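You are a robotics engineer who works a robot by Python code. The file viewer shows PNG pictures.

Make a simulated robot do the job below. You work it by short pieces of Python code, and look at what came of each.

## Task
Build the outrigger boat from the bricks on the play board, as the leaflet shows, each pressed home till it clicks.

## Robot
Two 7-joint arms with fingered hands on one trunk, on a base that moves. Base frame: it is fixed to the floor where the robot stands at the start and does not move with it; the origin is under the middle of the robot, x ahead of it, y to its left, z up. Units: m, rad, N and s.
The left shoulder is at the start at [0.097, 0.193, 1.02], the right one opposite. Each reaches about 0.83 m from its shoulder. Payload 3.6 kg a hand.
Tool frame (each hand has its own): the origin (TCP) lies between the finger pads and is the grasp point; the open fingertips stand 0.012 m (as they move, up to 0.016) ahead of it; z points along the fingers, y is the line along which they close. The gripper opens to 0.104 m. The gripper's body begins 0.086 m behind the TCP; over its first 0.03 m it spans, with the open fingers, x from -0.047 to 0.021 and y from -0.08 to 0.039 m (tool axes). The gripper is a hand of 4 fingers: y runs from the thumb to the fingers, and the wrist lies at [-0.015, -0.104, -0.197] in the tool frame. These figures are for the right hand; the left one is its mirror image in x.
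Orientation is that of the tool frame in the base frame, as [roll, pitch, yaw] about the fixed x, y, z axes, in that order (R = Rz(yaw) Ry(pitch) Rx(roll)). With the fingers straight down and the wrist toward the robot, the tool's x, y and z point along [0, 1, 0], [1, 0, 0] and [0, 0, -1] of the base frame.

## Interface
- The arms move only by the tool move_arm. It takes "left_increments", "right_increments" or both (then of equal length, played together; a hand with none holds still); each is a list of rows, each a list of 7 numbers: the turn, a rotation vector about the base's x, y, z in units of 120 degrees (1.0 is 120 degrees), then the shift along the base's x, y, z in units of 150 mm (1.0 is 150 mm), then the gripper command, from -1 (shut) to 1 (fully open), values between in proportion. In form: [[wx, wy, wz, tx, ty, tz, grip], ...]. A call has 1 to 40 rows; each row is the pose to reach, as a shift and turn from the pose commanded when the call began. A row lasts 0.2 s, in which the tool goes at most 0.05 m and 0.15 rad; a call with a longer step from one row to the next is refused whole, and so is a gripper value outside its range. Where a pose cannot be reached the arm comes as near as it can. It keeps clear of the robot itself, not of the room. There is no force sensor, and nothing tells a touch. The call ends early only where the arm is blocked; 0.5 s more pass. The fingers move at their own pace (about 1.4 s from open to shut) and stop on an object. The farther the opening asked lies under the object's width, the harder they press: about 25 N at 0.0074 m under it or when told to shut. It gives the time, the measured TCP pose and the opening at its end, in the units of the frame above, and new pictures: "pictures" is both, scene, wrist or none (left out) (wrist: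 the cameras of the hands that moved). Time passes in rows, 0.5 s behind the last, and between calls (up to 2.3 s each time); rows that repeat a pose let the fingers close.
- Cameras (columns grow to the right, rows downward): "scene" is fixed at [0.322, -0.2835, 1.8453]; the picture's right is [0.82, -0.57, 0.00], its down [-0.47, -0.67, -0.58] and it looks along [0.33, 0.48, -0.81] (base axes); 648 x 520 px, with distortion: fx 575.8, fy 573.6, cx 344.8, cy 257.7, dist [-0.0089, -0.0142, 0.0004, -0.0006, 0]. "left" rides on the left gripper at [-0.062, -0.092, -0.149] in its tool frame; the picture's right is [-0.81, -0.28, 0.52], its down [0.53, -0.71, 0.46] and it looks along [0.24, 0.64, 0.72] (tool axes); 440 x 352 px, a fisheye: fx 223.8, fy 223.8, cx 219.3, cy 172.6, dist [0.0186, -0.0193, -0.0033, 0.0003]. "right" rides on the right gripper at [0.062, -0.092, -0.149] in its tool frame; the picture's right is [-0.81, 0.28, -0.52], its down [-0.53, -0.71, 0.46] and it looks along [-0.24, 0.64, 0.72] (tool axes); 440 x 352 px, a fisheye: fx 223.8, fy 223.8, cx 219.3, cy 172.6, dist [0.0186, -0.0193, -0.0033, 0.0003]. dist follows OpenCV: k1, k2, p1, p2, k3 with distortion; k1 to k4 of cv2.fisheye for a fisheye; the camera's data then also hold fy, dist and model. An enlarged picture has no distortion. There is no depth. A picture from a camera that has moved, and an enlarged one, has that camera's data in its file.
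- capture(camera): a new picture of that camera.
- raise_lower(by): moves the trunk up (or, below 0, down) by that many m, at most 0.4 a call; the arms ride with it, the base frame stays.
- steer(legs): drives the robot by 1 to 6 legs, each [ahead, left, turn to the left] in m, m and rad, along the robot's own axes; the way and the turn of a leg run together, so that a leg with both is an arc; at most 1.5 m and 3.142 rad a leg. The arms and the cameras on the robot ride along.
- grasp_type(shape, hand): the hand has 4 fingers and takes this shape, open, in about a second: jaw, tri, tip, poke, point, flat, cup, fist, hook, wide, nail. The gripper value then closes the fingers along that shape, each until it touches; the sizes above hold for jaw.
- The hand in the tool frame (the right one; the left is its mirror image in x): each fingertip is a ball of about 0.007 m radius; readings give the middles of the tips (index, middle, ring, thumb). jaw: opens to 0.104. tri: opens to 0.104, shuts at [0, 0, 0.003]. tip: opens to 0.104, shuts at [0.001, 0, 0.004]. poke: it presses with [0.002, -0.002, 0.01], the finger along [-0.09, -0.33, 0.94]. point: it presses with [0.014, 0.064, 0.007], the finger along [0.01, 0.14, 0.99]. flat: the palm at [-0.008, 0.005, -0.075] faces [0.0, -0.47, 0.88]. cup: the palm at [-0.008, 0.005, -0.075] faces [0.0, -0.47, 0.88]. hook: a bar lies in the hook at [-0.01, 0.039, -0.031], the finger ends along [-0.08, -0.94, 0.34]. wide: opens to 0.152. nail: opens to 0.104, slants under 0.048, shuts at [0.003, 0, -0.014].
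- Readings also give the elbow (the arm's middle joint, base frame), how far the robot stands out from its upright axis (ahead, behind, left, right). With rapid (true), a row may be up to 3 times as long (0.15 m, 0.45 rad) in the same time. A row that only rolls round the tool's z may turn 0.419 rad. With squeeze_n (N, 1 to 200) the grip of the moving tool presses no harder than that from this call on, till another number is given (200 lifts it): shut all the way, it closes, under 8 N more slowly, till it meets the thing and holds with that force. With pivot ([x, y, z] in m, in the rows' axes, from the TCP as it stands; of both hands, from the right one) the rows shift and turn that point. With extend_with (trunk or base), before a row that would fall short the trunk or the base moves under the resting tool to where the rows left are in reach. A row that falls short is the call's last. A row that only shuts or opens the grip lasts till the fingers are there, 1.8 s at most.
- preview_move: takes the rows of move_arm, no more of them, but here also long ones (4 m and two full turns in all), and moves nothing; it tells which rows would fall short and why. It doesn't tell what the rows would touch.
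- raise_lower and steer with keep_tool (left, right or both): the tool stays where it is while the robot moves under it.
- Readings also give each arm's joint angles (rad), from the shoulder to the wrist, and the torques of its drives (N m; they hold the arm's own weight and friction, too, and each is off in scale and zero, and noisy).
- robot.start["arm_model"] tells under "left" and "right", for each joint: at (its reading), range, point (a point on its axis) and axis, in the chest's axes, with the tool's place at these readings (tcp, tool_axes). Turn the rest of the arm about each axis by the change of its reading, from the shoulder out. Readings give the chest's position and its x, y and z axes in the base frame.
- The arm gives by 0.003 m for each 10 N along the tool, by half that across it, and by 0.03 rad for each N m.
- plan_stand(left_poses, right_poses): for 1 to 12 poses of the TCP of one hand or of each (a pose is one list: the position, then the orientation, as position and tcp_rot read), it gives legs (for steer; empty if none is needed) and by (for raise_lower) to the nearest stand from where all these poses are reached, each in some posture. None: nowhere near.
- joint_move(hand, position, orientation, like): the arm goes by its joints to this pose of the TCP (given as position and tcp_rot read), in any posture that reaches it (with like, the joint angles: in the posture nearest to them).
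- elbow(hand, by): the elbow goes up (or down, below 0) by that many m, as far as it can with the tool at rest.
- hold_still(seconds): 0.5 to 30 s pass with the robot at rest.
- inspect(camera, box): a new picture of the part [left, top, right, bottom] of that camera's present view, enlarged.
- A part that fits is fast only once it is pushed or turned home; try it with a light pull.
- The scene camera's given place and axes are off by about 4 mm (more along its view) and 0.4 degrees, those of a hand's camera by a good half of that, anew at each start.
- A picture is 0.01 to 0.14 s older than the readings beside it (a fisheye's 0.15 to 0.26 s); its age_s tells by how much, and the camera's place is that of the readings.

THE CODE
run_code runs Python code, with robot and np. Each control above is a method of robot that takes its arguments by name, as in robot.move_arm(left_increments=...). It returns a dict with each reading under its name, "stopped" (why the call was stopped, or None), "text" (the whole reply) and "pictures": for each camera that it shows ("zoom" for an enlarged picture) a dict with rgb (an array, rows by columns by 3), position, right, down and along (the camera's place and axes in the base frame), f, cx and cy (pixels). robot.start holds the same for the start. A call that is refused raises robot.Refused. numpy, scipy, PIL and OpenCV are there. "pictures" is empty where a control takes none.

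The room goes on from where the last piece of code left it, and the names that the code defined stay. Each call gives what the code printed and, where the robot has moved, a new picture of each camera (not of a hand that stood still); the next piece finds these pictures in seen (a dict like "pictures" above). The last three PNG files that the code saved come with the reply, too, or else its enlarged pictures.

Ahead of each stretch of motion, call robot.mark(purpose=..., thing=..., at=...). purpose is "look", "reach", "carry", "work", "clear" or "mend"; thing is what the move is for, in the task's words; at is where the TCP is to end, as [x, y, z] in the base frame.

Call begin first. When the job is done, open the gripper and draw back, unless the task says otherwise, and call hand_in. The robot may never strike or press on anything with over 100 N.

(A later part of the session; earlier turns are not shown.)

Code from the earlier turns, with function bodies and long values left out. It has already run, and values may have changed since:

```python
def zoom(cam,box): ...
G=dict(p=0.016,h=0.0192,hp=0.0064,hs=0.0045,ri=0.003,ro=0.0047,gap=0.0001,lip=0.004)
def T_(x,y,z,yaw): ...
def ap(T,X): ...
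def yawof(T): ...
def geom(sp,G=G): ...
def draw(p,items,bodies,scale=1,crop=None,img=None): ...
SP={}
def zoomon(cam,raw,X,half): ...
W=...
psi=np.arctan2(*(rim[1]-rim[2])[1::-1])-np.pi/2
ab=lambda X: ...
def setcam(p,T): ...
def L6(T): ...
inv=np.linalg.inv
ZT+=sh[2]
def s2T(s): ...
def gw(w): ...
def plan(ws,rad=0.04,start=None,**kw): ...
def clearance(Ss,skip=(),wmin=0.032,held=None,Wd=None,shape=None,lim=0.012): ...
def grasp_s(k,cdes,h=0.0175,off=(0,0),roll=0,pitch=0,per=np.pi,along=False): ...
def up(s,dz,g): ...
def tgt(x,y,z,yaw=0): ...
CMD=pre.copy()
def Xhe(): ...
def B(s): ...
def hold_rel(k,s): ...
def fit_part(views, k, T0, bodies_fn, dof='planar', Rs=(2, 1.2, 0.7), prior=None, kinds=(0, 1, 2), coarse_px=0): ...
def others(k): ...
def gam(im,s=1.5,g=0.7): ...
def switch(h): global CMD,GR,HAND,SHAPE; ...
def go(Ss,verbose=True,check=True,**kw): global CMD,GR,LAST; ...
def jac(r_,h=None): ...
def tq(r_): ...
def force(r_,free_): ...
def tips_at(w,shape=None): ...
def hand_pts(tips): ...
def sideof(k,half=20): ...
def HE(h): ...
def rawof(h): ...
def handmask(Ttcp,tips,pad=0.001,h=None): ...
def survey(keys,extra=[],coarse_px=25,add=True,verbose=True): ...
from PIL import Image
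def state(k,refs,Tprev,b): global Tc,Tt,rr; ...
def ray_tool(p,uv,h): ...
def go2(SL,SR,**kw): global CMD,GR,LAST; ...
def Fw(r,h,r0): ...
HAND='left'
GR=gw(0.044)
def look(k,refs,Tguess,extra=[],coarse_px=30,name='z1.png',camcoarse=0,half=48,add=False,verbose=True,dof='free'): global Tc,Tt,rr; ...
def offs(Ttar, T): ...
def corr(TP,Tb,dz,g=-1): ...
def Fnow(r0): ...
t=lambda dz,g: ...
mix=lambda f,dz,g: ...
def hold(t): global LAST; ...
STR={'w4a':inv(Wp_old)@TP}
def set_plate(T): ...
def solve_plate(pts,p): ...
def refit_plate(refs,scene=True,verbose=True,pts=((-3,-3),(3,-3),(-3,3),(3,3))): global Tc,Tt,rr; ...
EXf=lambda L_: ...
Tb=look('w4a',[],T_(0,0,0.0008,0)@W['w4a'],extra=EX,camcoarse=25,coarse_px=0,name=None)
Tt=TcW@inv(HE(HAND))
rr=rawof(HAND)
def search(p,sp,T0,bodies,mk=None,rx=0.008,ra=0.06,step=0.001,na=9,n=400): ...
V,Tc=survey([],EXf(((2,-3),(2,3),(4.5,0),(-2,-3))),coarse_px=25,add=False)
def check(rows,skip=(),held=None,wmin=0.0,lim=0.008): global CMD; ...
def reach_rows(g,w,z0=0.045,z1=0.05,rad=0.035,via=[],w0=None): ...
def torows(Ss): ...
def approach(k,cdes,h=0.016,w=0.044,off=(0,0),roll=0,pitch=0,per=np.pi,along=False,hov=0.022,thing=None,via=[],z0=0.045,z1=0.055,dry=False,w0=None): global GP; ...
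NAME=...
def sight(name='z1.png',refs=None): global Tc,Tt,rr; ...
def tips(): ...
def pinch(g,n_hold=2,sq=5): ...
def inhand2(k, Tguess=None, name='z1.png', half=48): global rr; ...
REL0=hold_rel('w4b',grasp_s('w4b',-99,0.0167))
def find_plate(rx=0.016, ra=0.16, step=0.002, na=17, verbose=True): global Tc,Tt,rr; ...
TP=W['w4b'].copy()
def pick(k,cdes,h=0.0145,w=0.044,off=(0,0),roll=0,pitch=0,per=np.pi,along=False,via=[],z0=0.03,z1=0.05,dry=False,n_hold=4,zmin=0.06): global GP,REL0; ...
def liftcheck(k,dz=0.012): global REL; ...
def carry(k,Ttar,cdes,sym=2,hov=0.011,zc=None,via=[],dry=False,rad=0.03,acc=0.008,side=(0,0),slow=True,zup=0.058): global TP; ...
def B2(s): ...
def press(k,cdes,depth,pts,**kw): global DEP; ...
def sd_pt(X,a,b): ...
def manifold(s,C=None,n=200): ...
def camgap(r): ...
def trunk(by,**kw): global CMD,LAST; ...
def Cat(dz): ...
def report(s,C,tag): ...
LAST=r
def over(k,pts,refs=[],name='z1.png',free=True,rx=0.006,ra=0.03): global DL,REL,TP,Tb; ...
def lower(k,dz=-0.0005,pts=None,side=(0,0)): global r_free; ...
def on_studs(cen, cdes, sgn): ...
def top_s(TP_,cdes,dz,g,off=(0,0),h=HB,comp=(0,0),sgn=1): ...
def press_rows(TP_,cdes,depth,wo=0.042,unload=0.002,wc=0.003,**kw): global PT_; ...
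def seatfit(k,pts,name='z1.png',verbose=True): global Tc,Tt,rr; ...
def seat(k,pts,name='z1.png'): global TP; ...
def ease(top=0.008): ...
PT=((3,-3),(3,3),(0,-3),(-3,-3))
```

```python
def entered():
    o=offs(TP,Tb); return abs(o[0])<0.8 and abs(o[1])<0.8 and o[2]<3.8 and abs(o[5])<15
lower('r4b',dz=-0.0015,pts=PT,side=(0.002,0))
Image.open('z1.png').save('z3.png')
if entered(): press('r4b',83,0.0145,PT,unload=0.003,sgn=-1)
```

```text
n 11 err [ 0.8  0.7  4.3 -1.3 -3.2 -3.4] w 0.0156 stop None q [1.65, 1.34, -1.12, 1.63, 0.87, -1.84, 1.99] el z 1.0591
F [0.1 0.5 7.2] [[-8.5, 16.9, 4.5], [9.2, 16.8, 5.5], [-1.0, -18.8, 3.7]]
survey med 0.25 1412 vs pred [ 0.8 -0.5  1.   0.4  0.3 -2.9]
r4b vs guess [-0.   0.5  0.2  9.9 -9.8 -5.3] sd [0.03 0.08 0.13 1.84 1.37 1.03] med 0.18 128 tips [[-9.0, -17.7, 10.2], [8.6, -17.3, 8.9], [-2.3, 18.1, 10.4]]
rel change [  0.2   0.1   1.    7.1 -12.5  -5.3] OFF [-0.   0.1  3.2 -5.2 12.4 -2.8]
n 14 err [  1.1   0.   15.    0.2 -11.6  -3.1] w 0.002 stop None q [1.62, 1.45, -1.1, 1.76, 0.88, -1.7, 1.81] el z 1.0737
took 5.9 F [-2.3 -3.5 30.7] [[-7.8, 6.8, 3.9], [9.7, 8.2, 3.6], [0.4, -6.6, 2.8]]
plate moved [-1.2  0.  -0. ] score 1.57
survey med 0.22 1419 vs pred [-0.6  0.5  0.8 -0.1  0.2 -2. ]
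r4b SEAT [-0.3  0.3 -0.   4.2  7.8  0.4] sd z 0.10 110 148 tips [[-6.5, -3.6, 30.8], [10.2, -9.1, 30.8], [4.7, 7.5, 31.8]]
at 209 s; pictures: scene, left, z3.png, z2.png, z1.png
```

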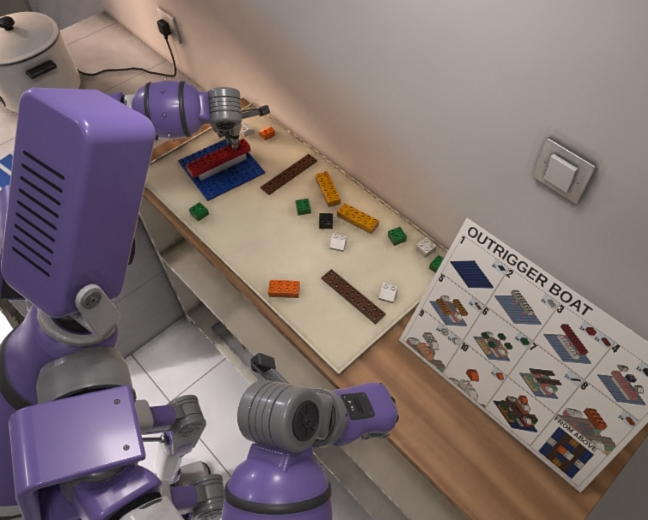

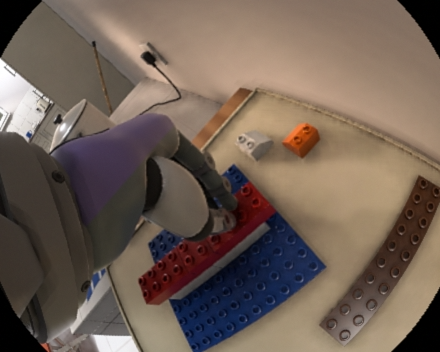

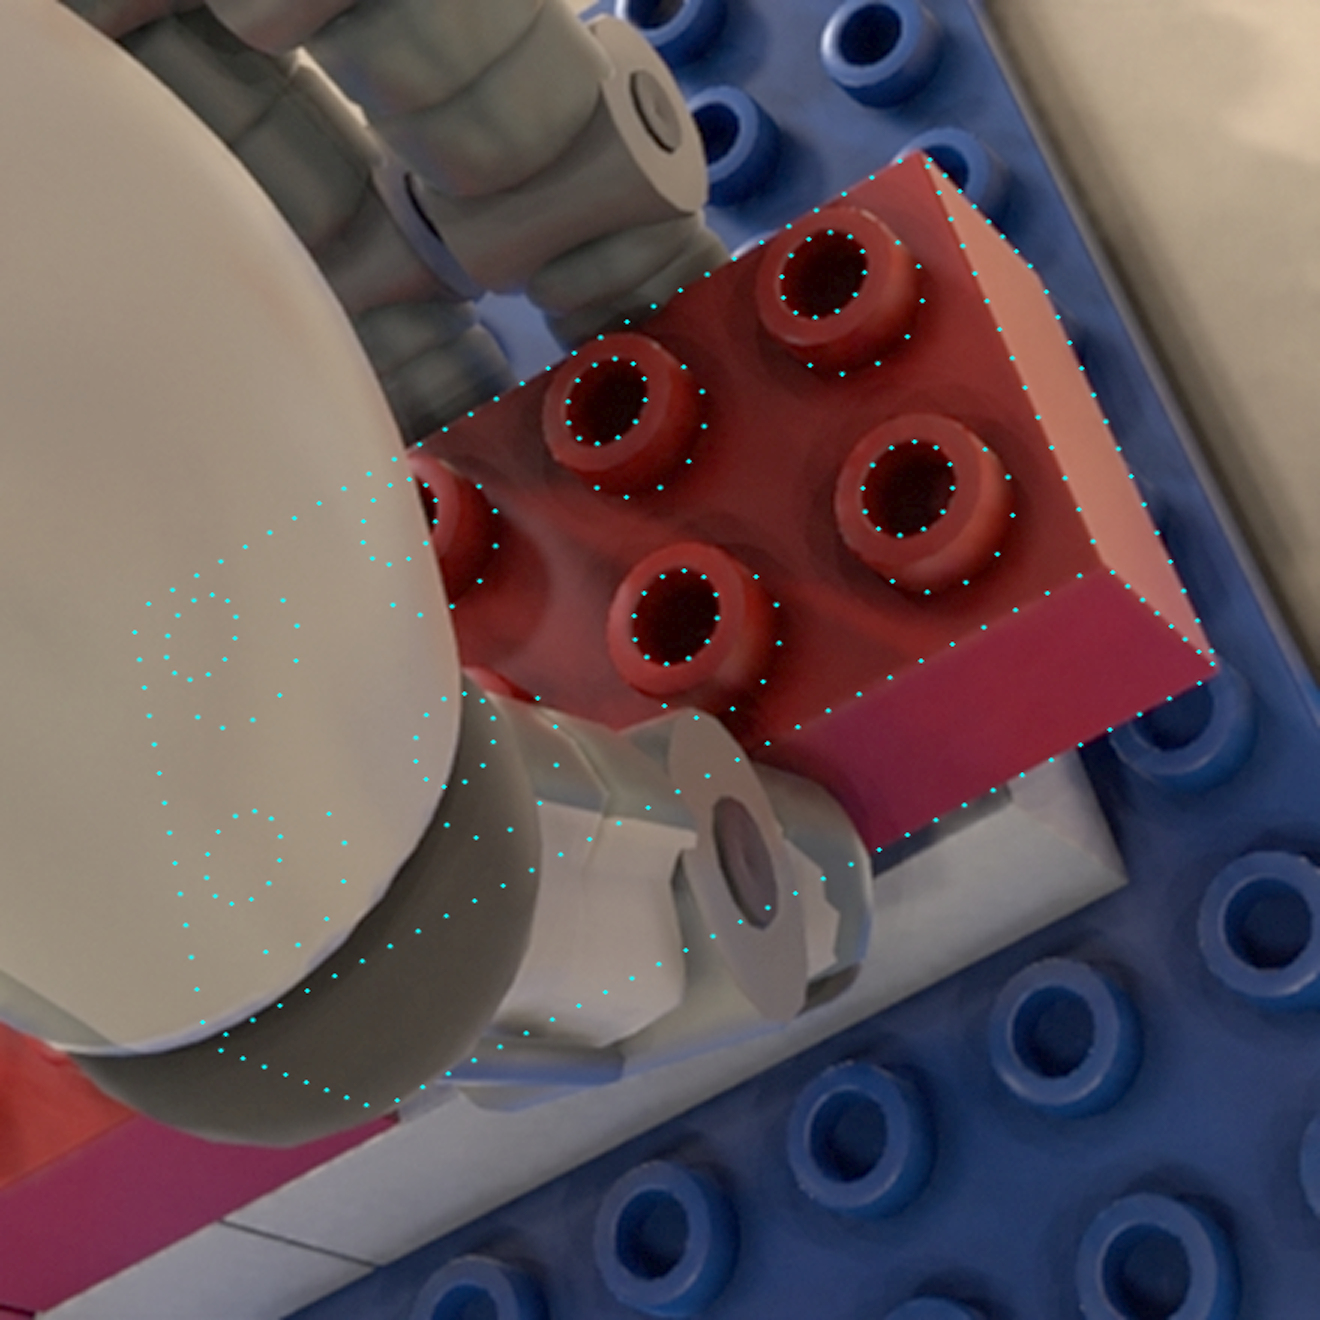

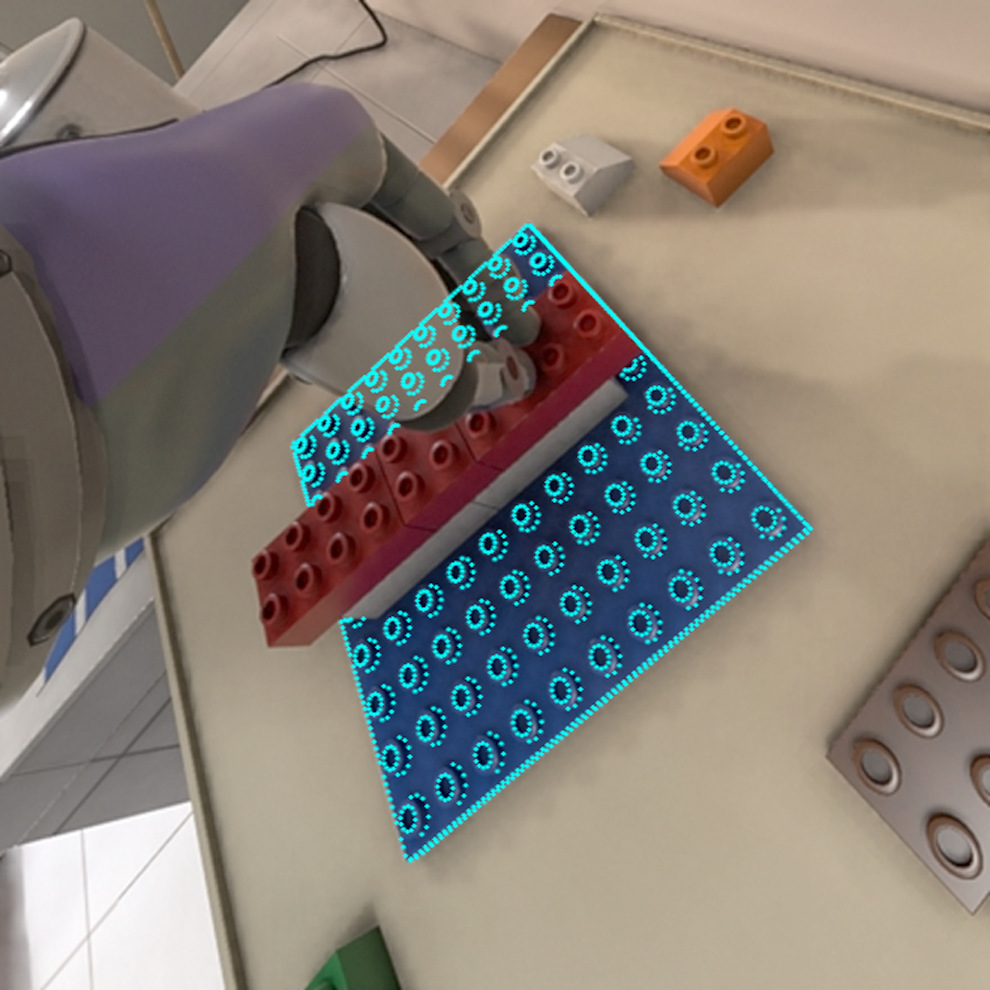

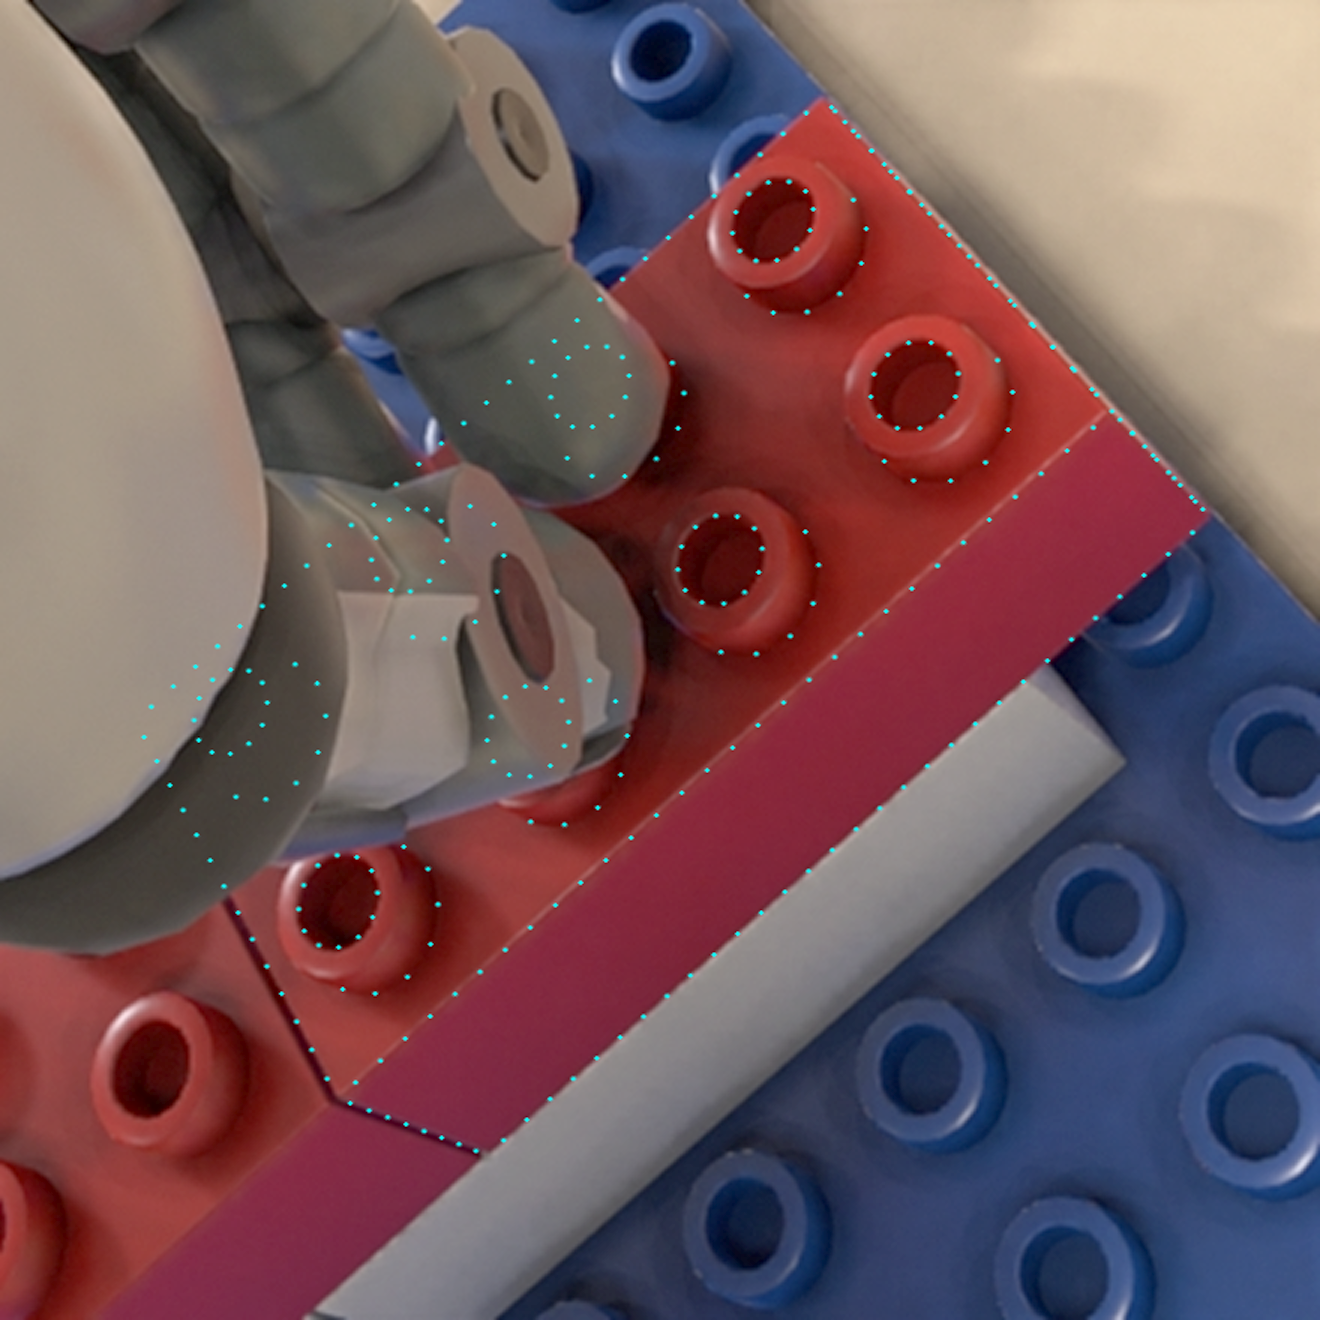

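```python
ease()
a=zoom('scene',[398,275,478,355]); b=zoom('scene',[570,345,648,423]); c_=zoom('scene',[530,410,610,490])
print(a['rgb'].shape,b['rgb'].shape)
Image.fromarray(zoom('scene',[396,215,648,500])['rgb']).resize((1260,1425),Image.LANCZOS).save('z3.png')
Image.fromarray(b['rgb']).resize((900,900),Image.LANCZOS).save('z2.png'); Image.fromarray(c_['rgb']).resize((900,900),Image.LANCZOS).save('z1.png')
```

```text
n 7 err [0.8 0.9 2.1 0.2 1.4 0.9] w 0.0033 stop None q [1.64, 1.45, -1.08, 1.76, 0.88, -1.73, 1.78] el z 1.0734
[[-8.7, 8.0, 3.8], [9.2, 8.2, 4.2], [-0.2, -9.1, 2.9]]
plate moved [-1.5  0.   5. ] score 1.60
plate [[0.7436 0.6103]] -8.1
(520, 648, 3) (520, 648, 3)
at 211 s; pictures: scene, left, z3.png, z2.png, z1.png
```

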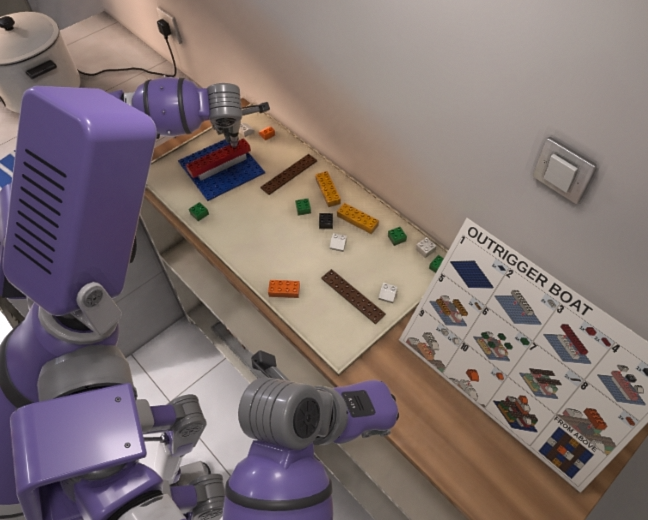

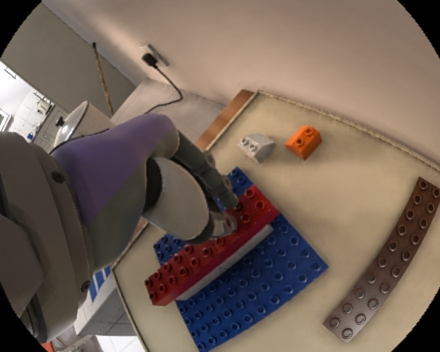

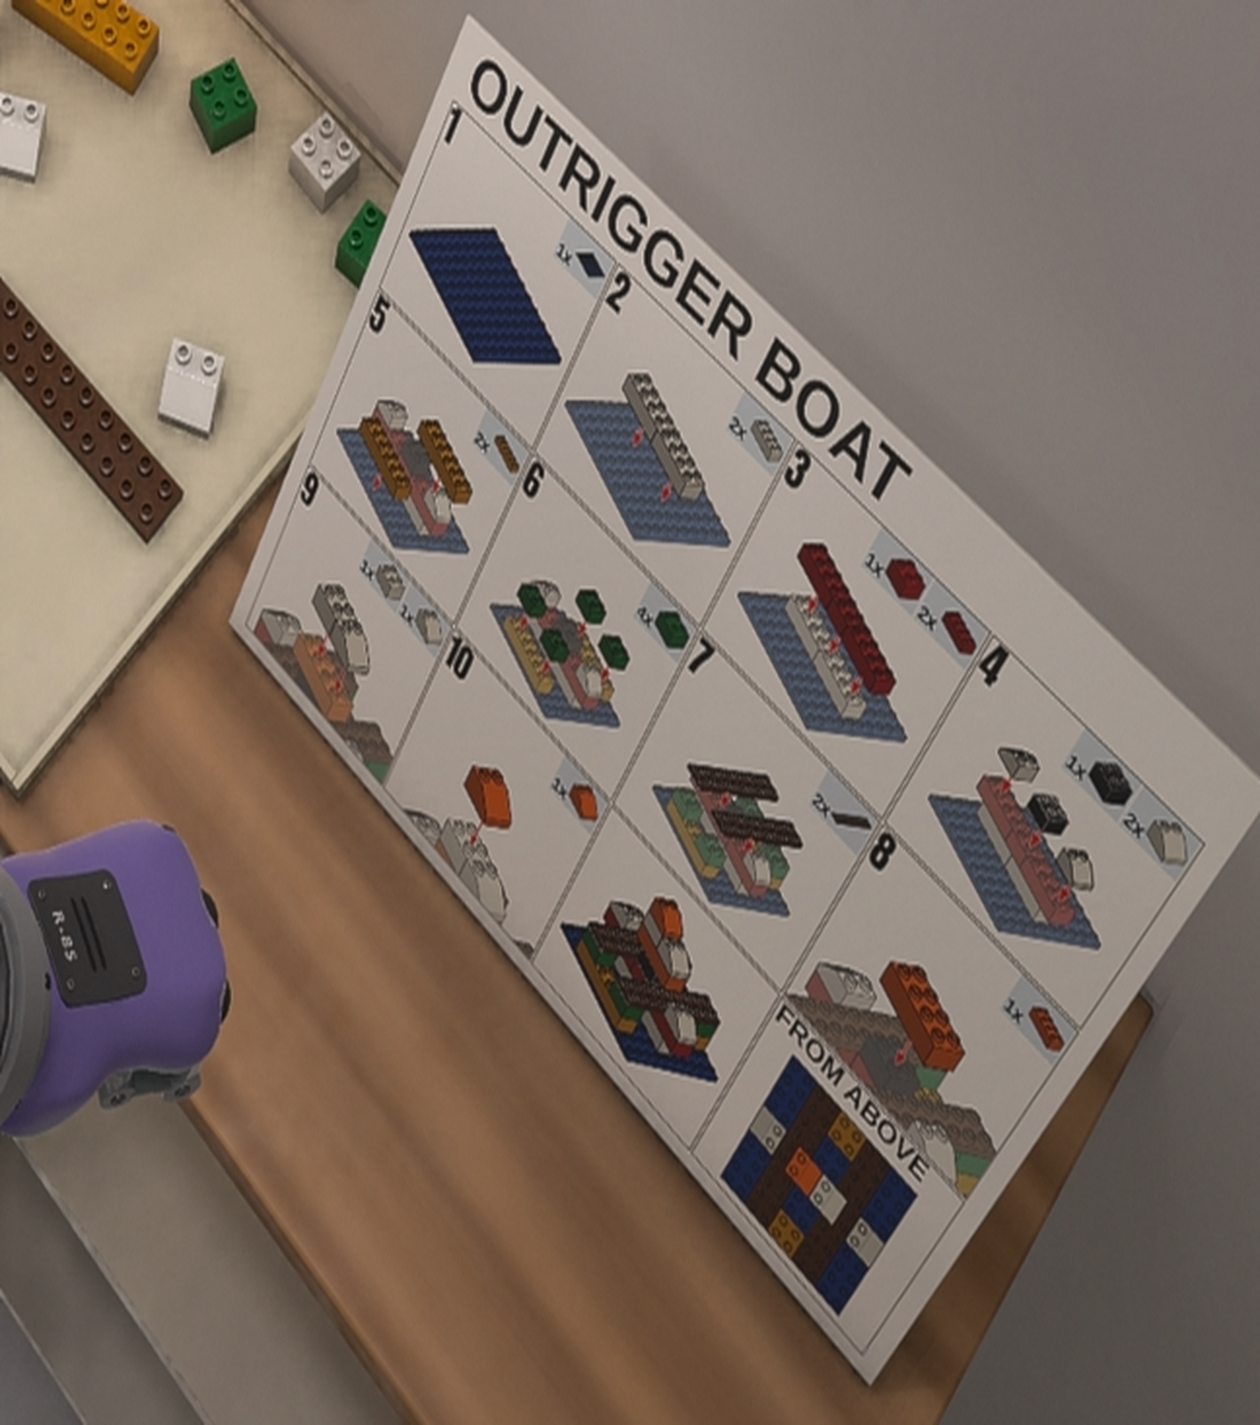

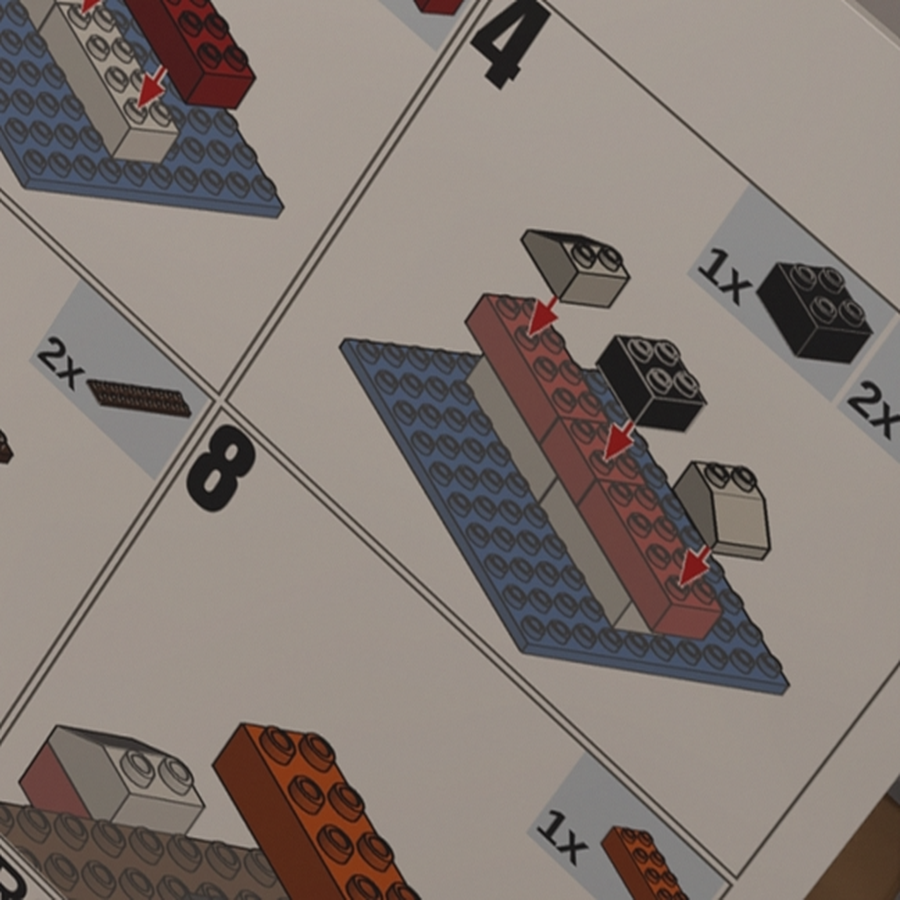

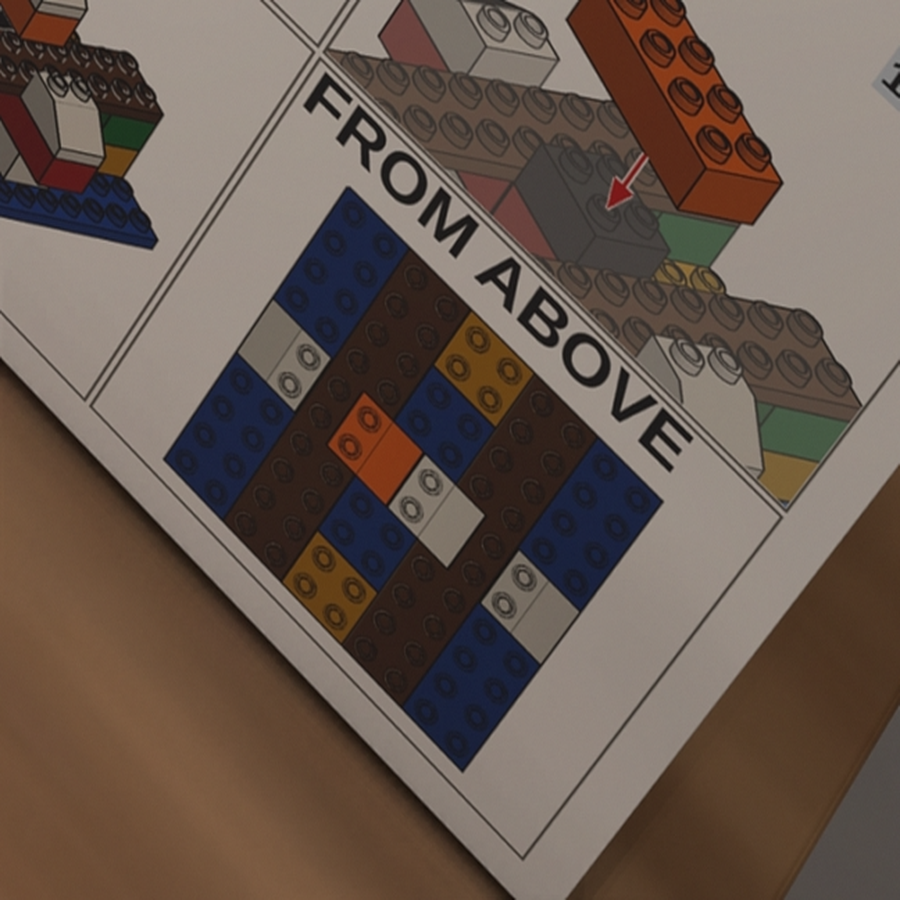

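```python
print(geom(SP['sA'])[0],np.degrees(yawof(W['sA'])-psi))
def approach(k,cdes,h=0.0145,w=0.044,off=(0,0),roll=0,pitch=0,per=np.pi,along=False,hov=0.022,via=[],z0=0.012,z1=0.055,dry=False,zmin=0.06):
    global GP,REL0
    GP=dict(k=k,cdes=cdes,h=h,off=off,roll=roll,pitch=pitch,per=per,along=along,w=w)
    gm=grasp_s(k,cdes,h,off,roll,pitch,per,along); g=B(gm); REL0=hold_rel(k,np.r_[gm[:2],gm[2]+0.002,gm[3:]])
    a=np.r_[CMD[:2],max(CMD[2]+z0,ZT+zmin),CMD[3:],gw(w)]
    rows=plan([a]+via+[up(g,z1,gw(w)),up(g,hov,gw(w))],0.03); rows=np.vstack([rows,rows[-1:],rows[-1:]]); rows[:,6]=gw(w)
    n,cl,t=check(np.vstack([rows[1:],[up(g,hov/2,gw(w)),up(g,0,gw(w))]]),lim=0.006); print('c %.0f'%np.degrees(g[3]-psi),n,cl,check(rows)[2])
    if dry: return rows
    assert min(list(cl.values())+[1])>0.5
    robot.mark(purpose='reach',thing=NAME[k],at=[float(v) for v in g[:3]])
    while len(rows)>40: go(rows[:40]); rows=rows[40:]
    return go(rows)
r=approach('sA',87,h=0.013,off=(-0.0045,0),z1=0.065)
g=sight()
```

```text
[[-0.01575  0.     ]
 [ 0.01575  0.     ]
 [ 0.01575  0.0039 ]
 [ 0.       0.0189 ]
 [-0.01575  0.0189 ]] -2.470161231130157
c 88 12 {'wall': 0.1, 'sA': 5.7} every row is in reach
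Traceback (most recent call last):
  File "code122", line 15, in <module>
    r=approach('sA',87,h=0.013,off=(-0.0045,0),z1=0.065)
  File "code122", line 11, in approach
    assert min(list(cl.values())+[1])>0.5
           ^^^^^^^^^^^^^^^^^^^^^^^^^^^^^^
AssertionError
at 211 s; pictures: scene
```

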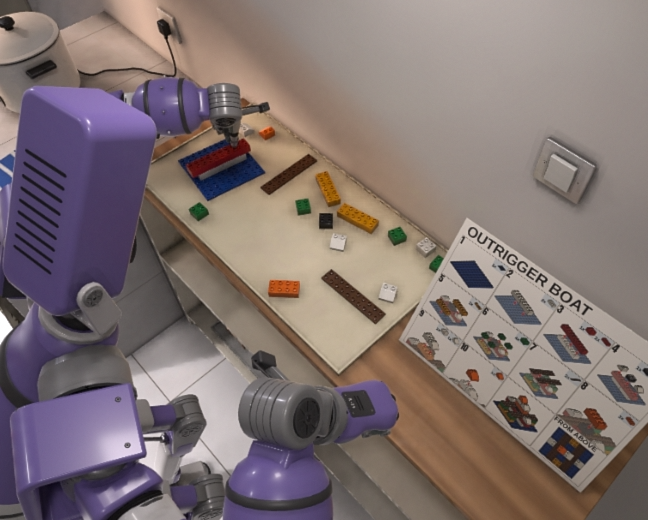

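```python
for roll in(-0.12,0.12):
    gm=grasp_s('sA',87,0.013,(-0.0045,0),roll); print(roll,clearance([up(gm,z,gw(.044)) for z in(0,.02,.05)],lim=0.03),(ap(inv(W['sA'])@s2T(gm),np.array(tips_at(.022)))*1e3).round(1)[[0,1,3]].tolist())
```

```text
-0.12 {'wall': 18.3, 'plate': 26.7, 'r4b': 28.2, 'sA': 5.8, 'sO': 15.4} [[3.8, 18.0, 11.0], [-13.0, 18.0, 8.5], [-4.9, -18.0, 10.4]]
0.12 {'wall': -17.3, 'plate': 26.3, 'sA': 5.8, 'sO': 14.4} [[3.1, 18.0, 9.1], [-13.8, 18.0, 10.7], [-5.5, -18.0, 10.6]]
at 211 s; pictures: none, as the robot has not moved
```

```python
r=approach('sA',87,h=0.0128,off=(-0.0045,0),z1=0.065,roll=-0.08)
g=sight()
```

```text
c 88 12 {'sA': 5.7} every row is in reach
n 11 err [-0.5 -0.3  0.6  1.4 -2.8 -0.5] w 0.0423 stop None q [1.71, 1.21, -1.12, 1.16, 0.77, -1.63, 1.82] el z 1.048
sA seen vs model [ 0.3  0.1 -0.6 -5.6 -5.3 10.1] med 0.49 112
grasp vs plan [ 0.3  0.1 -0.6 10.1 -0.   0. ]
at 213 s; pictures: scene, left, z1.png
```

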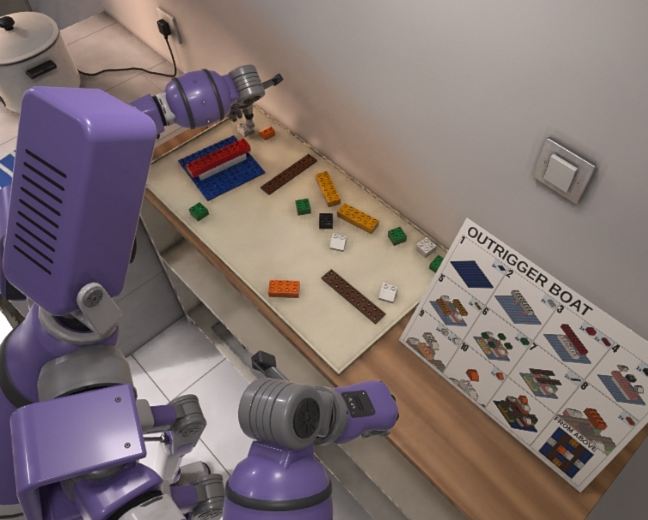

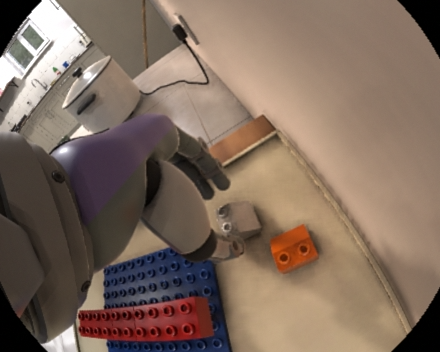

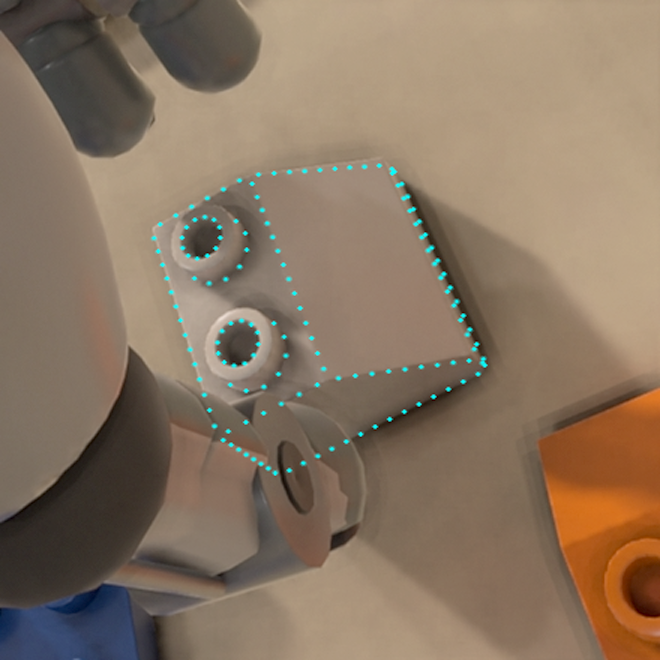

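```python
mk=handmask(Tt,LAST[HAND+'_fingertips'],0.002); pv=setcam(zoomon(HAND,rr,W['sA'][:3,3]+[0,0,.01],38),Tc)
res=[]
for lip in(0.0039,0.005,0.0056,0.0062,0.007):
    G['lip']=lip
    T,sd,r_=fit_part([(pv,mk)],'sA',W['sA'],others('sA'),dof='free',Rs=(1.5,1,.7),prior=[.004,.004,.004,.01,.01,.05]); res.append(((abs(r_)<0.5).sum(),lip)); print(lip,np.median(abs(r_)).round(2),(abs(r_)<0.5).sum(),len(r_),(L6(inv(W['sA'])@T)*1e3).round(1))
G['lip']=max(res)[1]
g=sight(name='z2.png')
r=pinch(g,n_hold=4)
REL=inhand2('sA',REL0)
```

```text
0.0039 0.7 45 113 [ 0.2  0.2 -0.7 -6.8 -4.3  9.6]
0.005 0.75 42 113 [ 0.3  0.1 -0.5 -3.9 -3.5 10.2]
0.0056 0.61 46 113 [ 0.2  0.2 -0.6 -2.  -2.8  9. ]
0.0062 0.38 64 112 [ 0.1  0.3 -0.7 -0.1 -2.5  3.5]
0.007 0.35 67 113 [ 0.1  0.4 -1.  -1.5 -4.4 -0.5]
sA seen vs model [ 0.1  0.2 -0.8 -0.6 -4.1 -0.9] med 0.29 112
grasp vs plan [ 0.1  0.3 -0.8 -0.9  0.  -0. ]
n 9 err [ 0.8  1.6  0.3  2.3 -2.8 -2.5] w 0.0269 stop None q [1.67, 1.19, -1.12, 1.13, 0.77, -1.58, 1.84] el z 1.0387
took 2.9 tips [[-7.6, 21.4, 3.5], [9.5, 21.3, 3.2], [-0.2, -21.7, 2.9]]
sA in hand vs guess [  0.1  -0.2   2.8 -11.1   3.8 -13.1] med 0.27 72 95 tips [[2.9, 21.5, 9.4], [-14.2, 21.2, 8.2], [-4.0, -21.7, 8.9]] z 1.2
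at 216 s; pictures: scene, left, z2.png, z1.png
```

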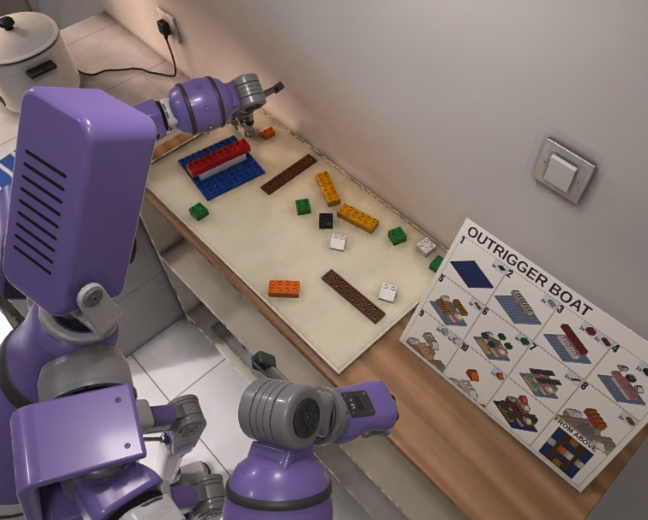

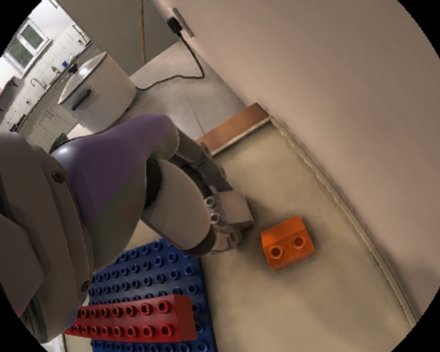

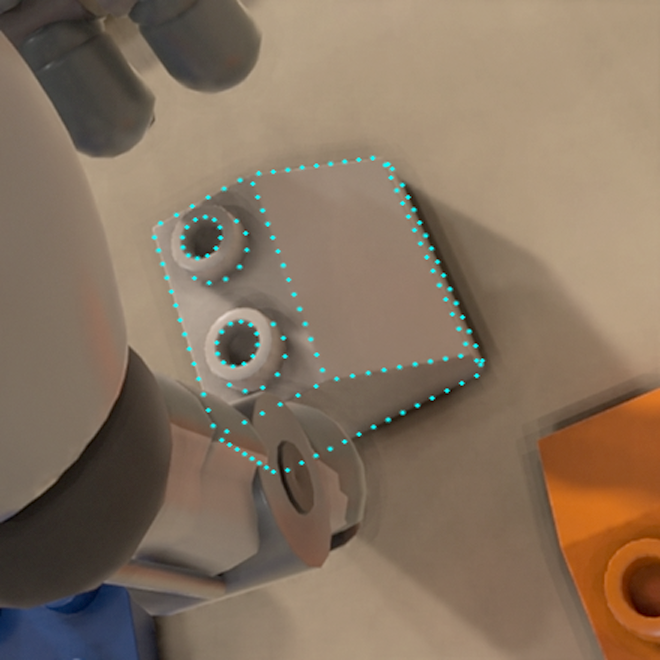

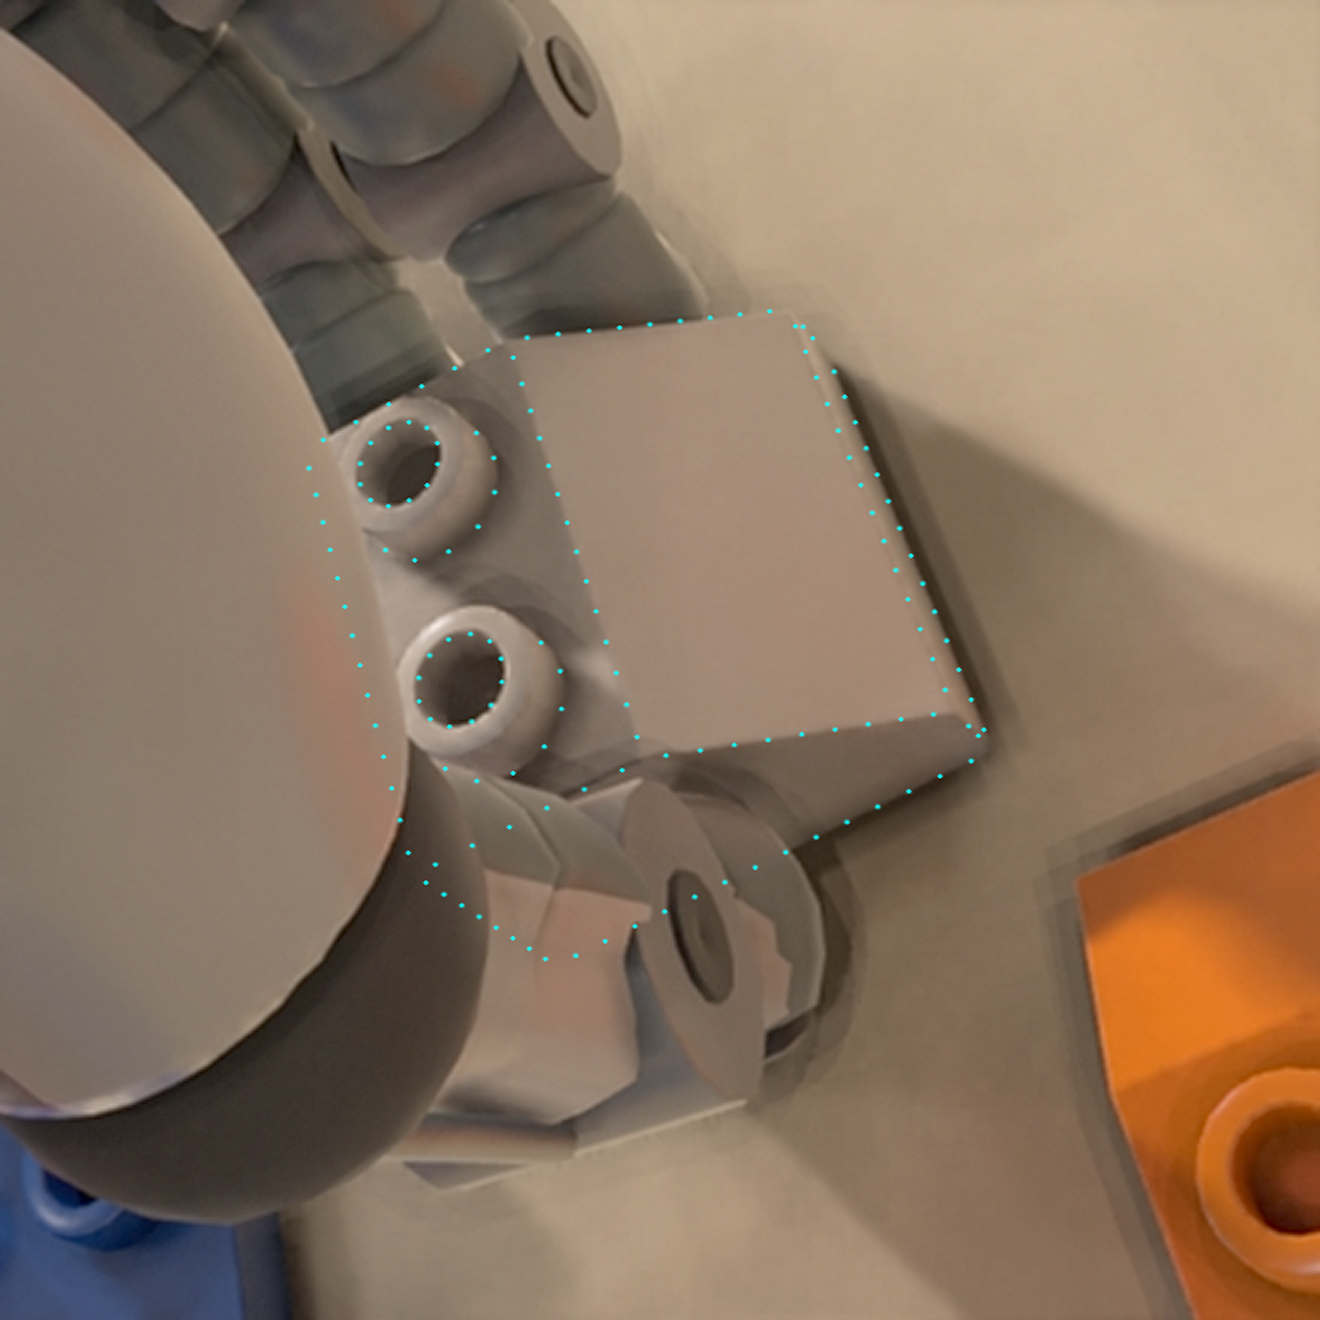

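```python
G['lip']=0.0065
REL=inhand2('sA',REL,name=None)
r=carry('sA',tgt(4,0,2,0),83,sym=1,zup=0.075); print('gap',camgap(LAST),tips())
over('sA',PT)
```

```text
sA in hand vs guess [-0.   0.1 -0.  -2.  -0.2  2.4] med 0.22 64 94 tips [[3.0, 21.4, 9.4], [-14.1, 21.1, 8.3], [-4.0, -21.8, 8.8]] z 1.2
c 83 tilt [-84. -13.] 12 {} every row is in reach
n 14 err [ 0.7  1.6  0.7  2.2 -3.1  1.6] w 0.0269 stop None q [1.7, 1.38, -1.12, 1.68, 0.87, -1.83, 2.03] el z 1.0671
gap 0.09179487211431996 [[-9.0, 21.5, 4.1], [9.5, 21.3, 3.2], [-0.2, -21.7, 2.9]]
plate moved [ 1.  0. -5.] score 1.49
sA in hand vs guess [  0.3  -0.2   0.3  -6.    0.  -10.2] med 0.23 78 95 tips [[3.9, 21.7, 8.7], [-14.6, 21.1, 8.0], [-4.0, -21.7, 8.3]] z 55.9
survey med 0.18 1542 vs pred [-1.5 -0.3  0.  -2.   2.4 -2. ]
sA vs guess [-1.5 -1.1 -0.3 -3.8 -3.4  0. ] sd [0.05 0.12 0.19 2.61 2.2  1.7 ] med 0.26 95 tips [[3.9, 21.8, 8.7], [-14.6, 21.2, 8.0], [-4.0, -21.6, 8.3]]
rel change [ 0.  -0.1  0.  -0.5 -0.1 -0.3] OFF [ -1.5   0.6  11.8 -11.4  -6.5  -3.2]
at 219 s; pictures: scene, left, z2.png, z1.png
```

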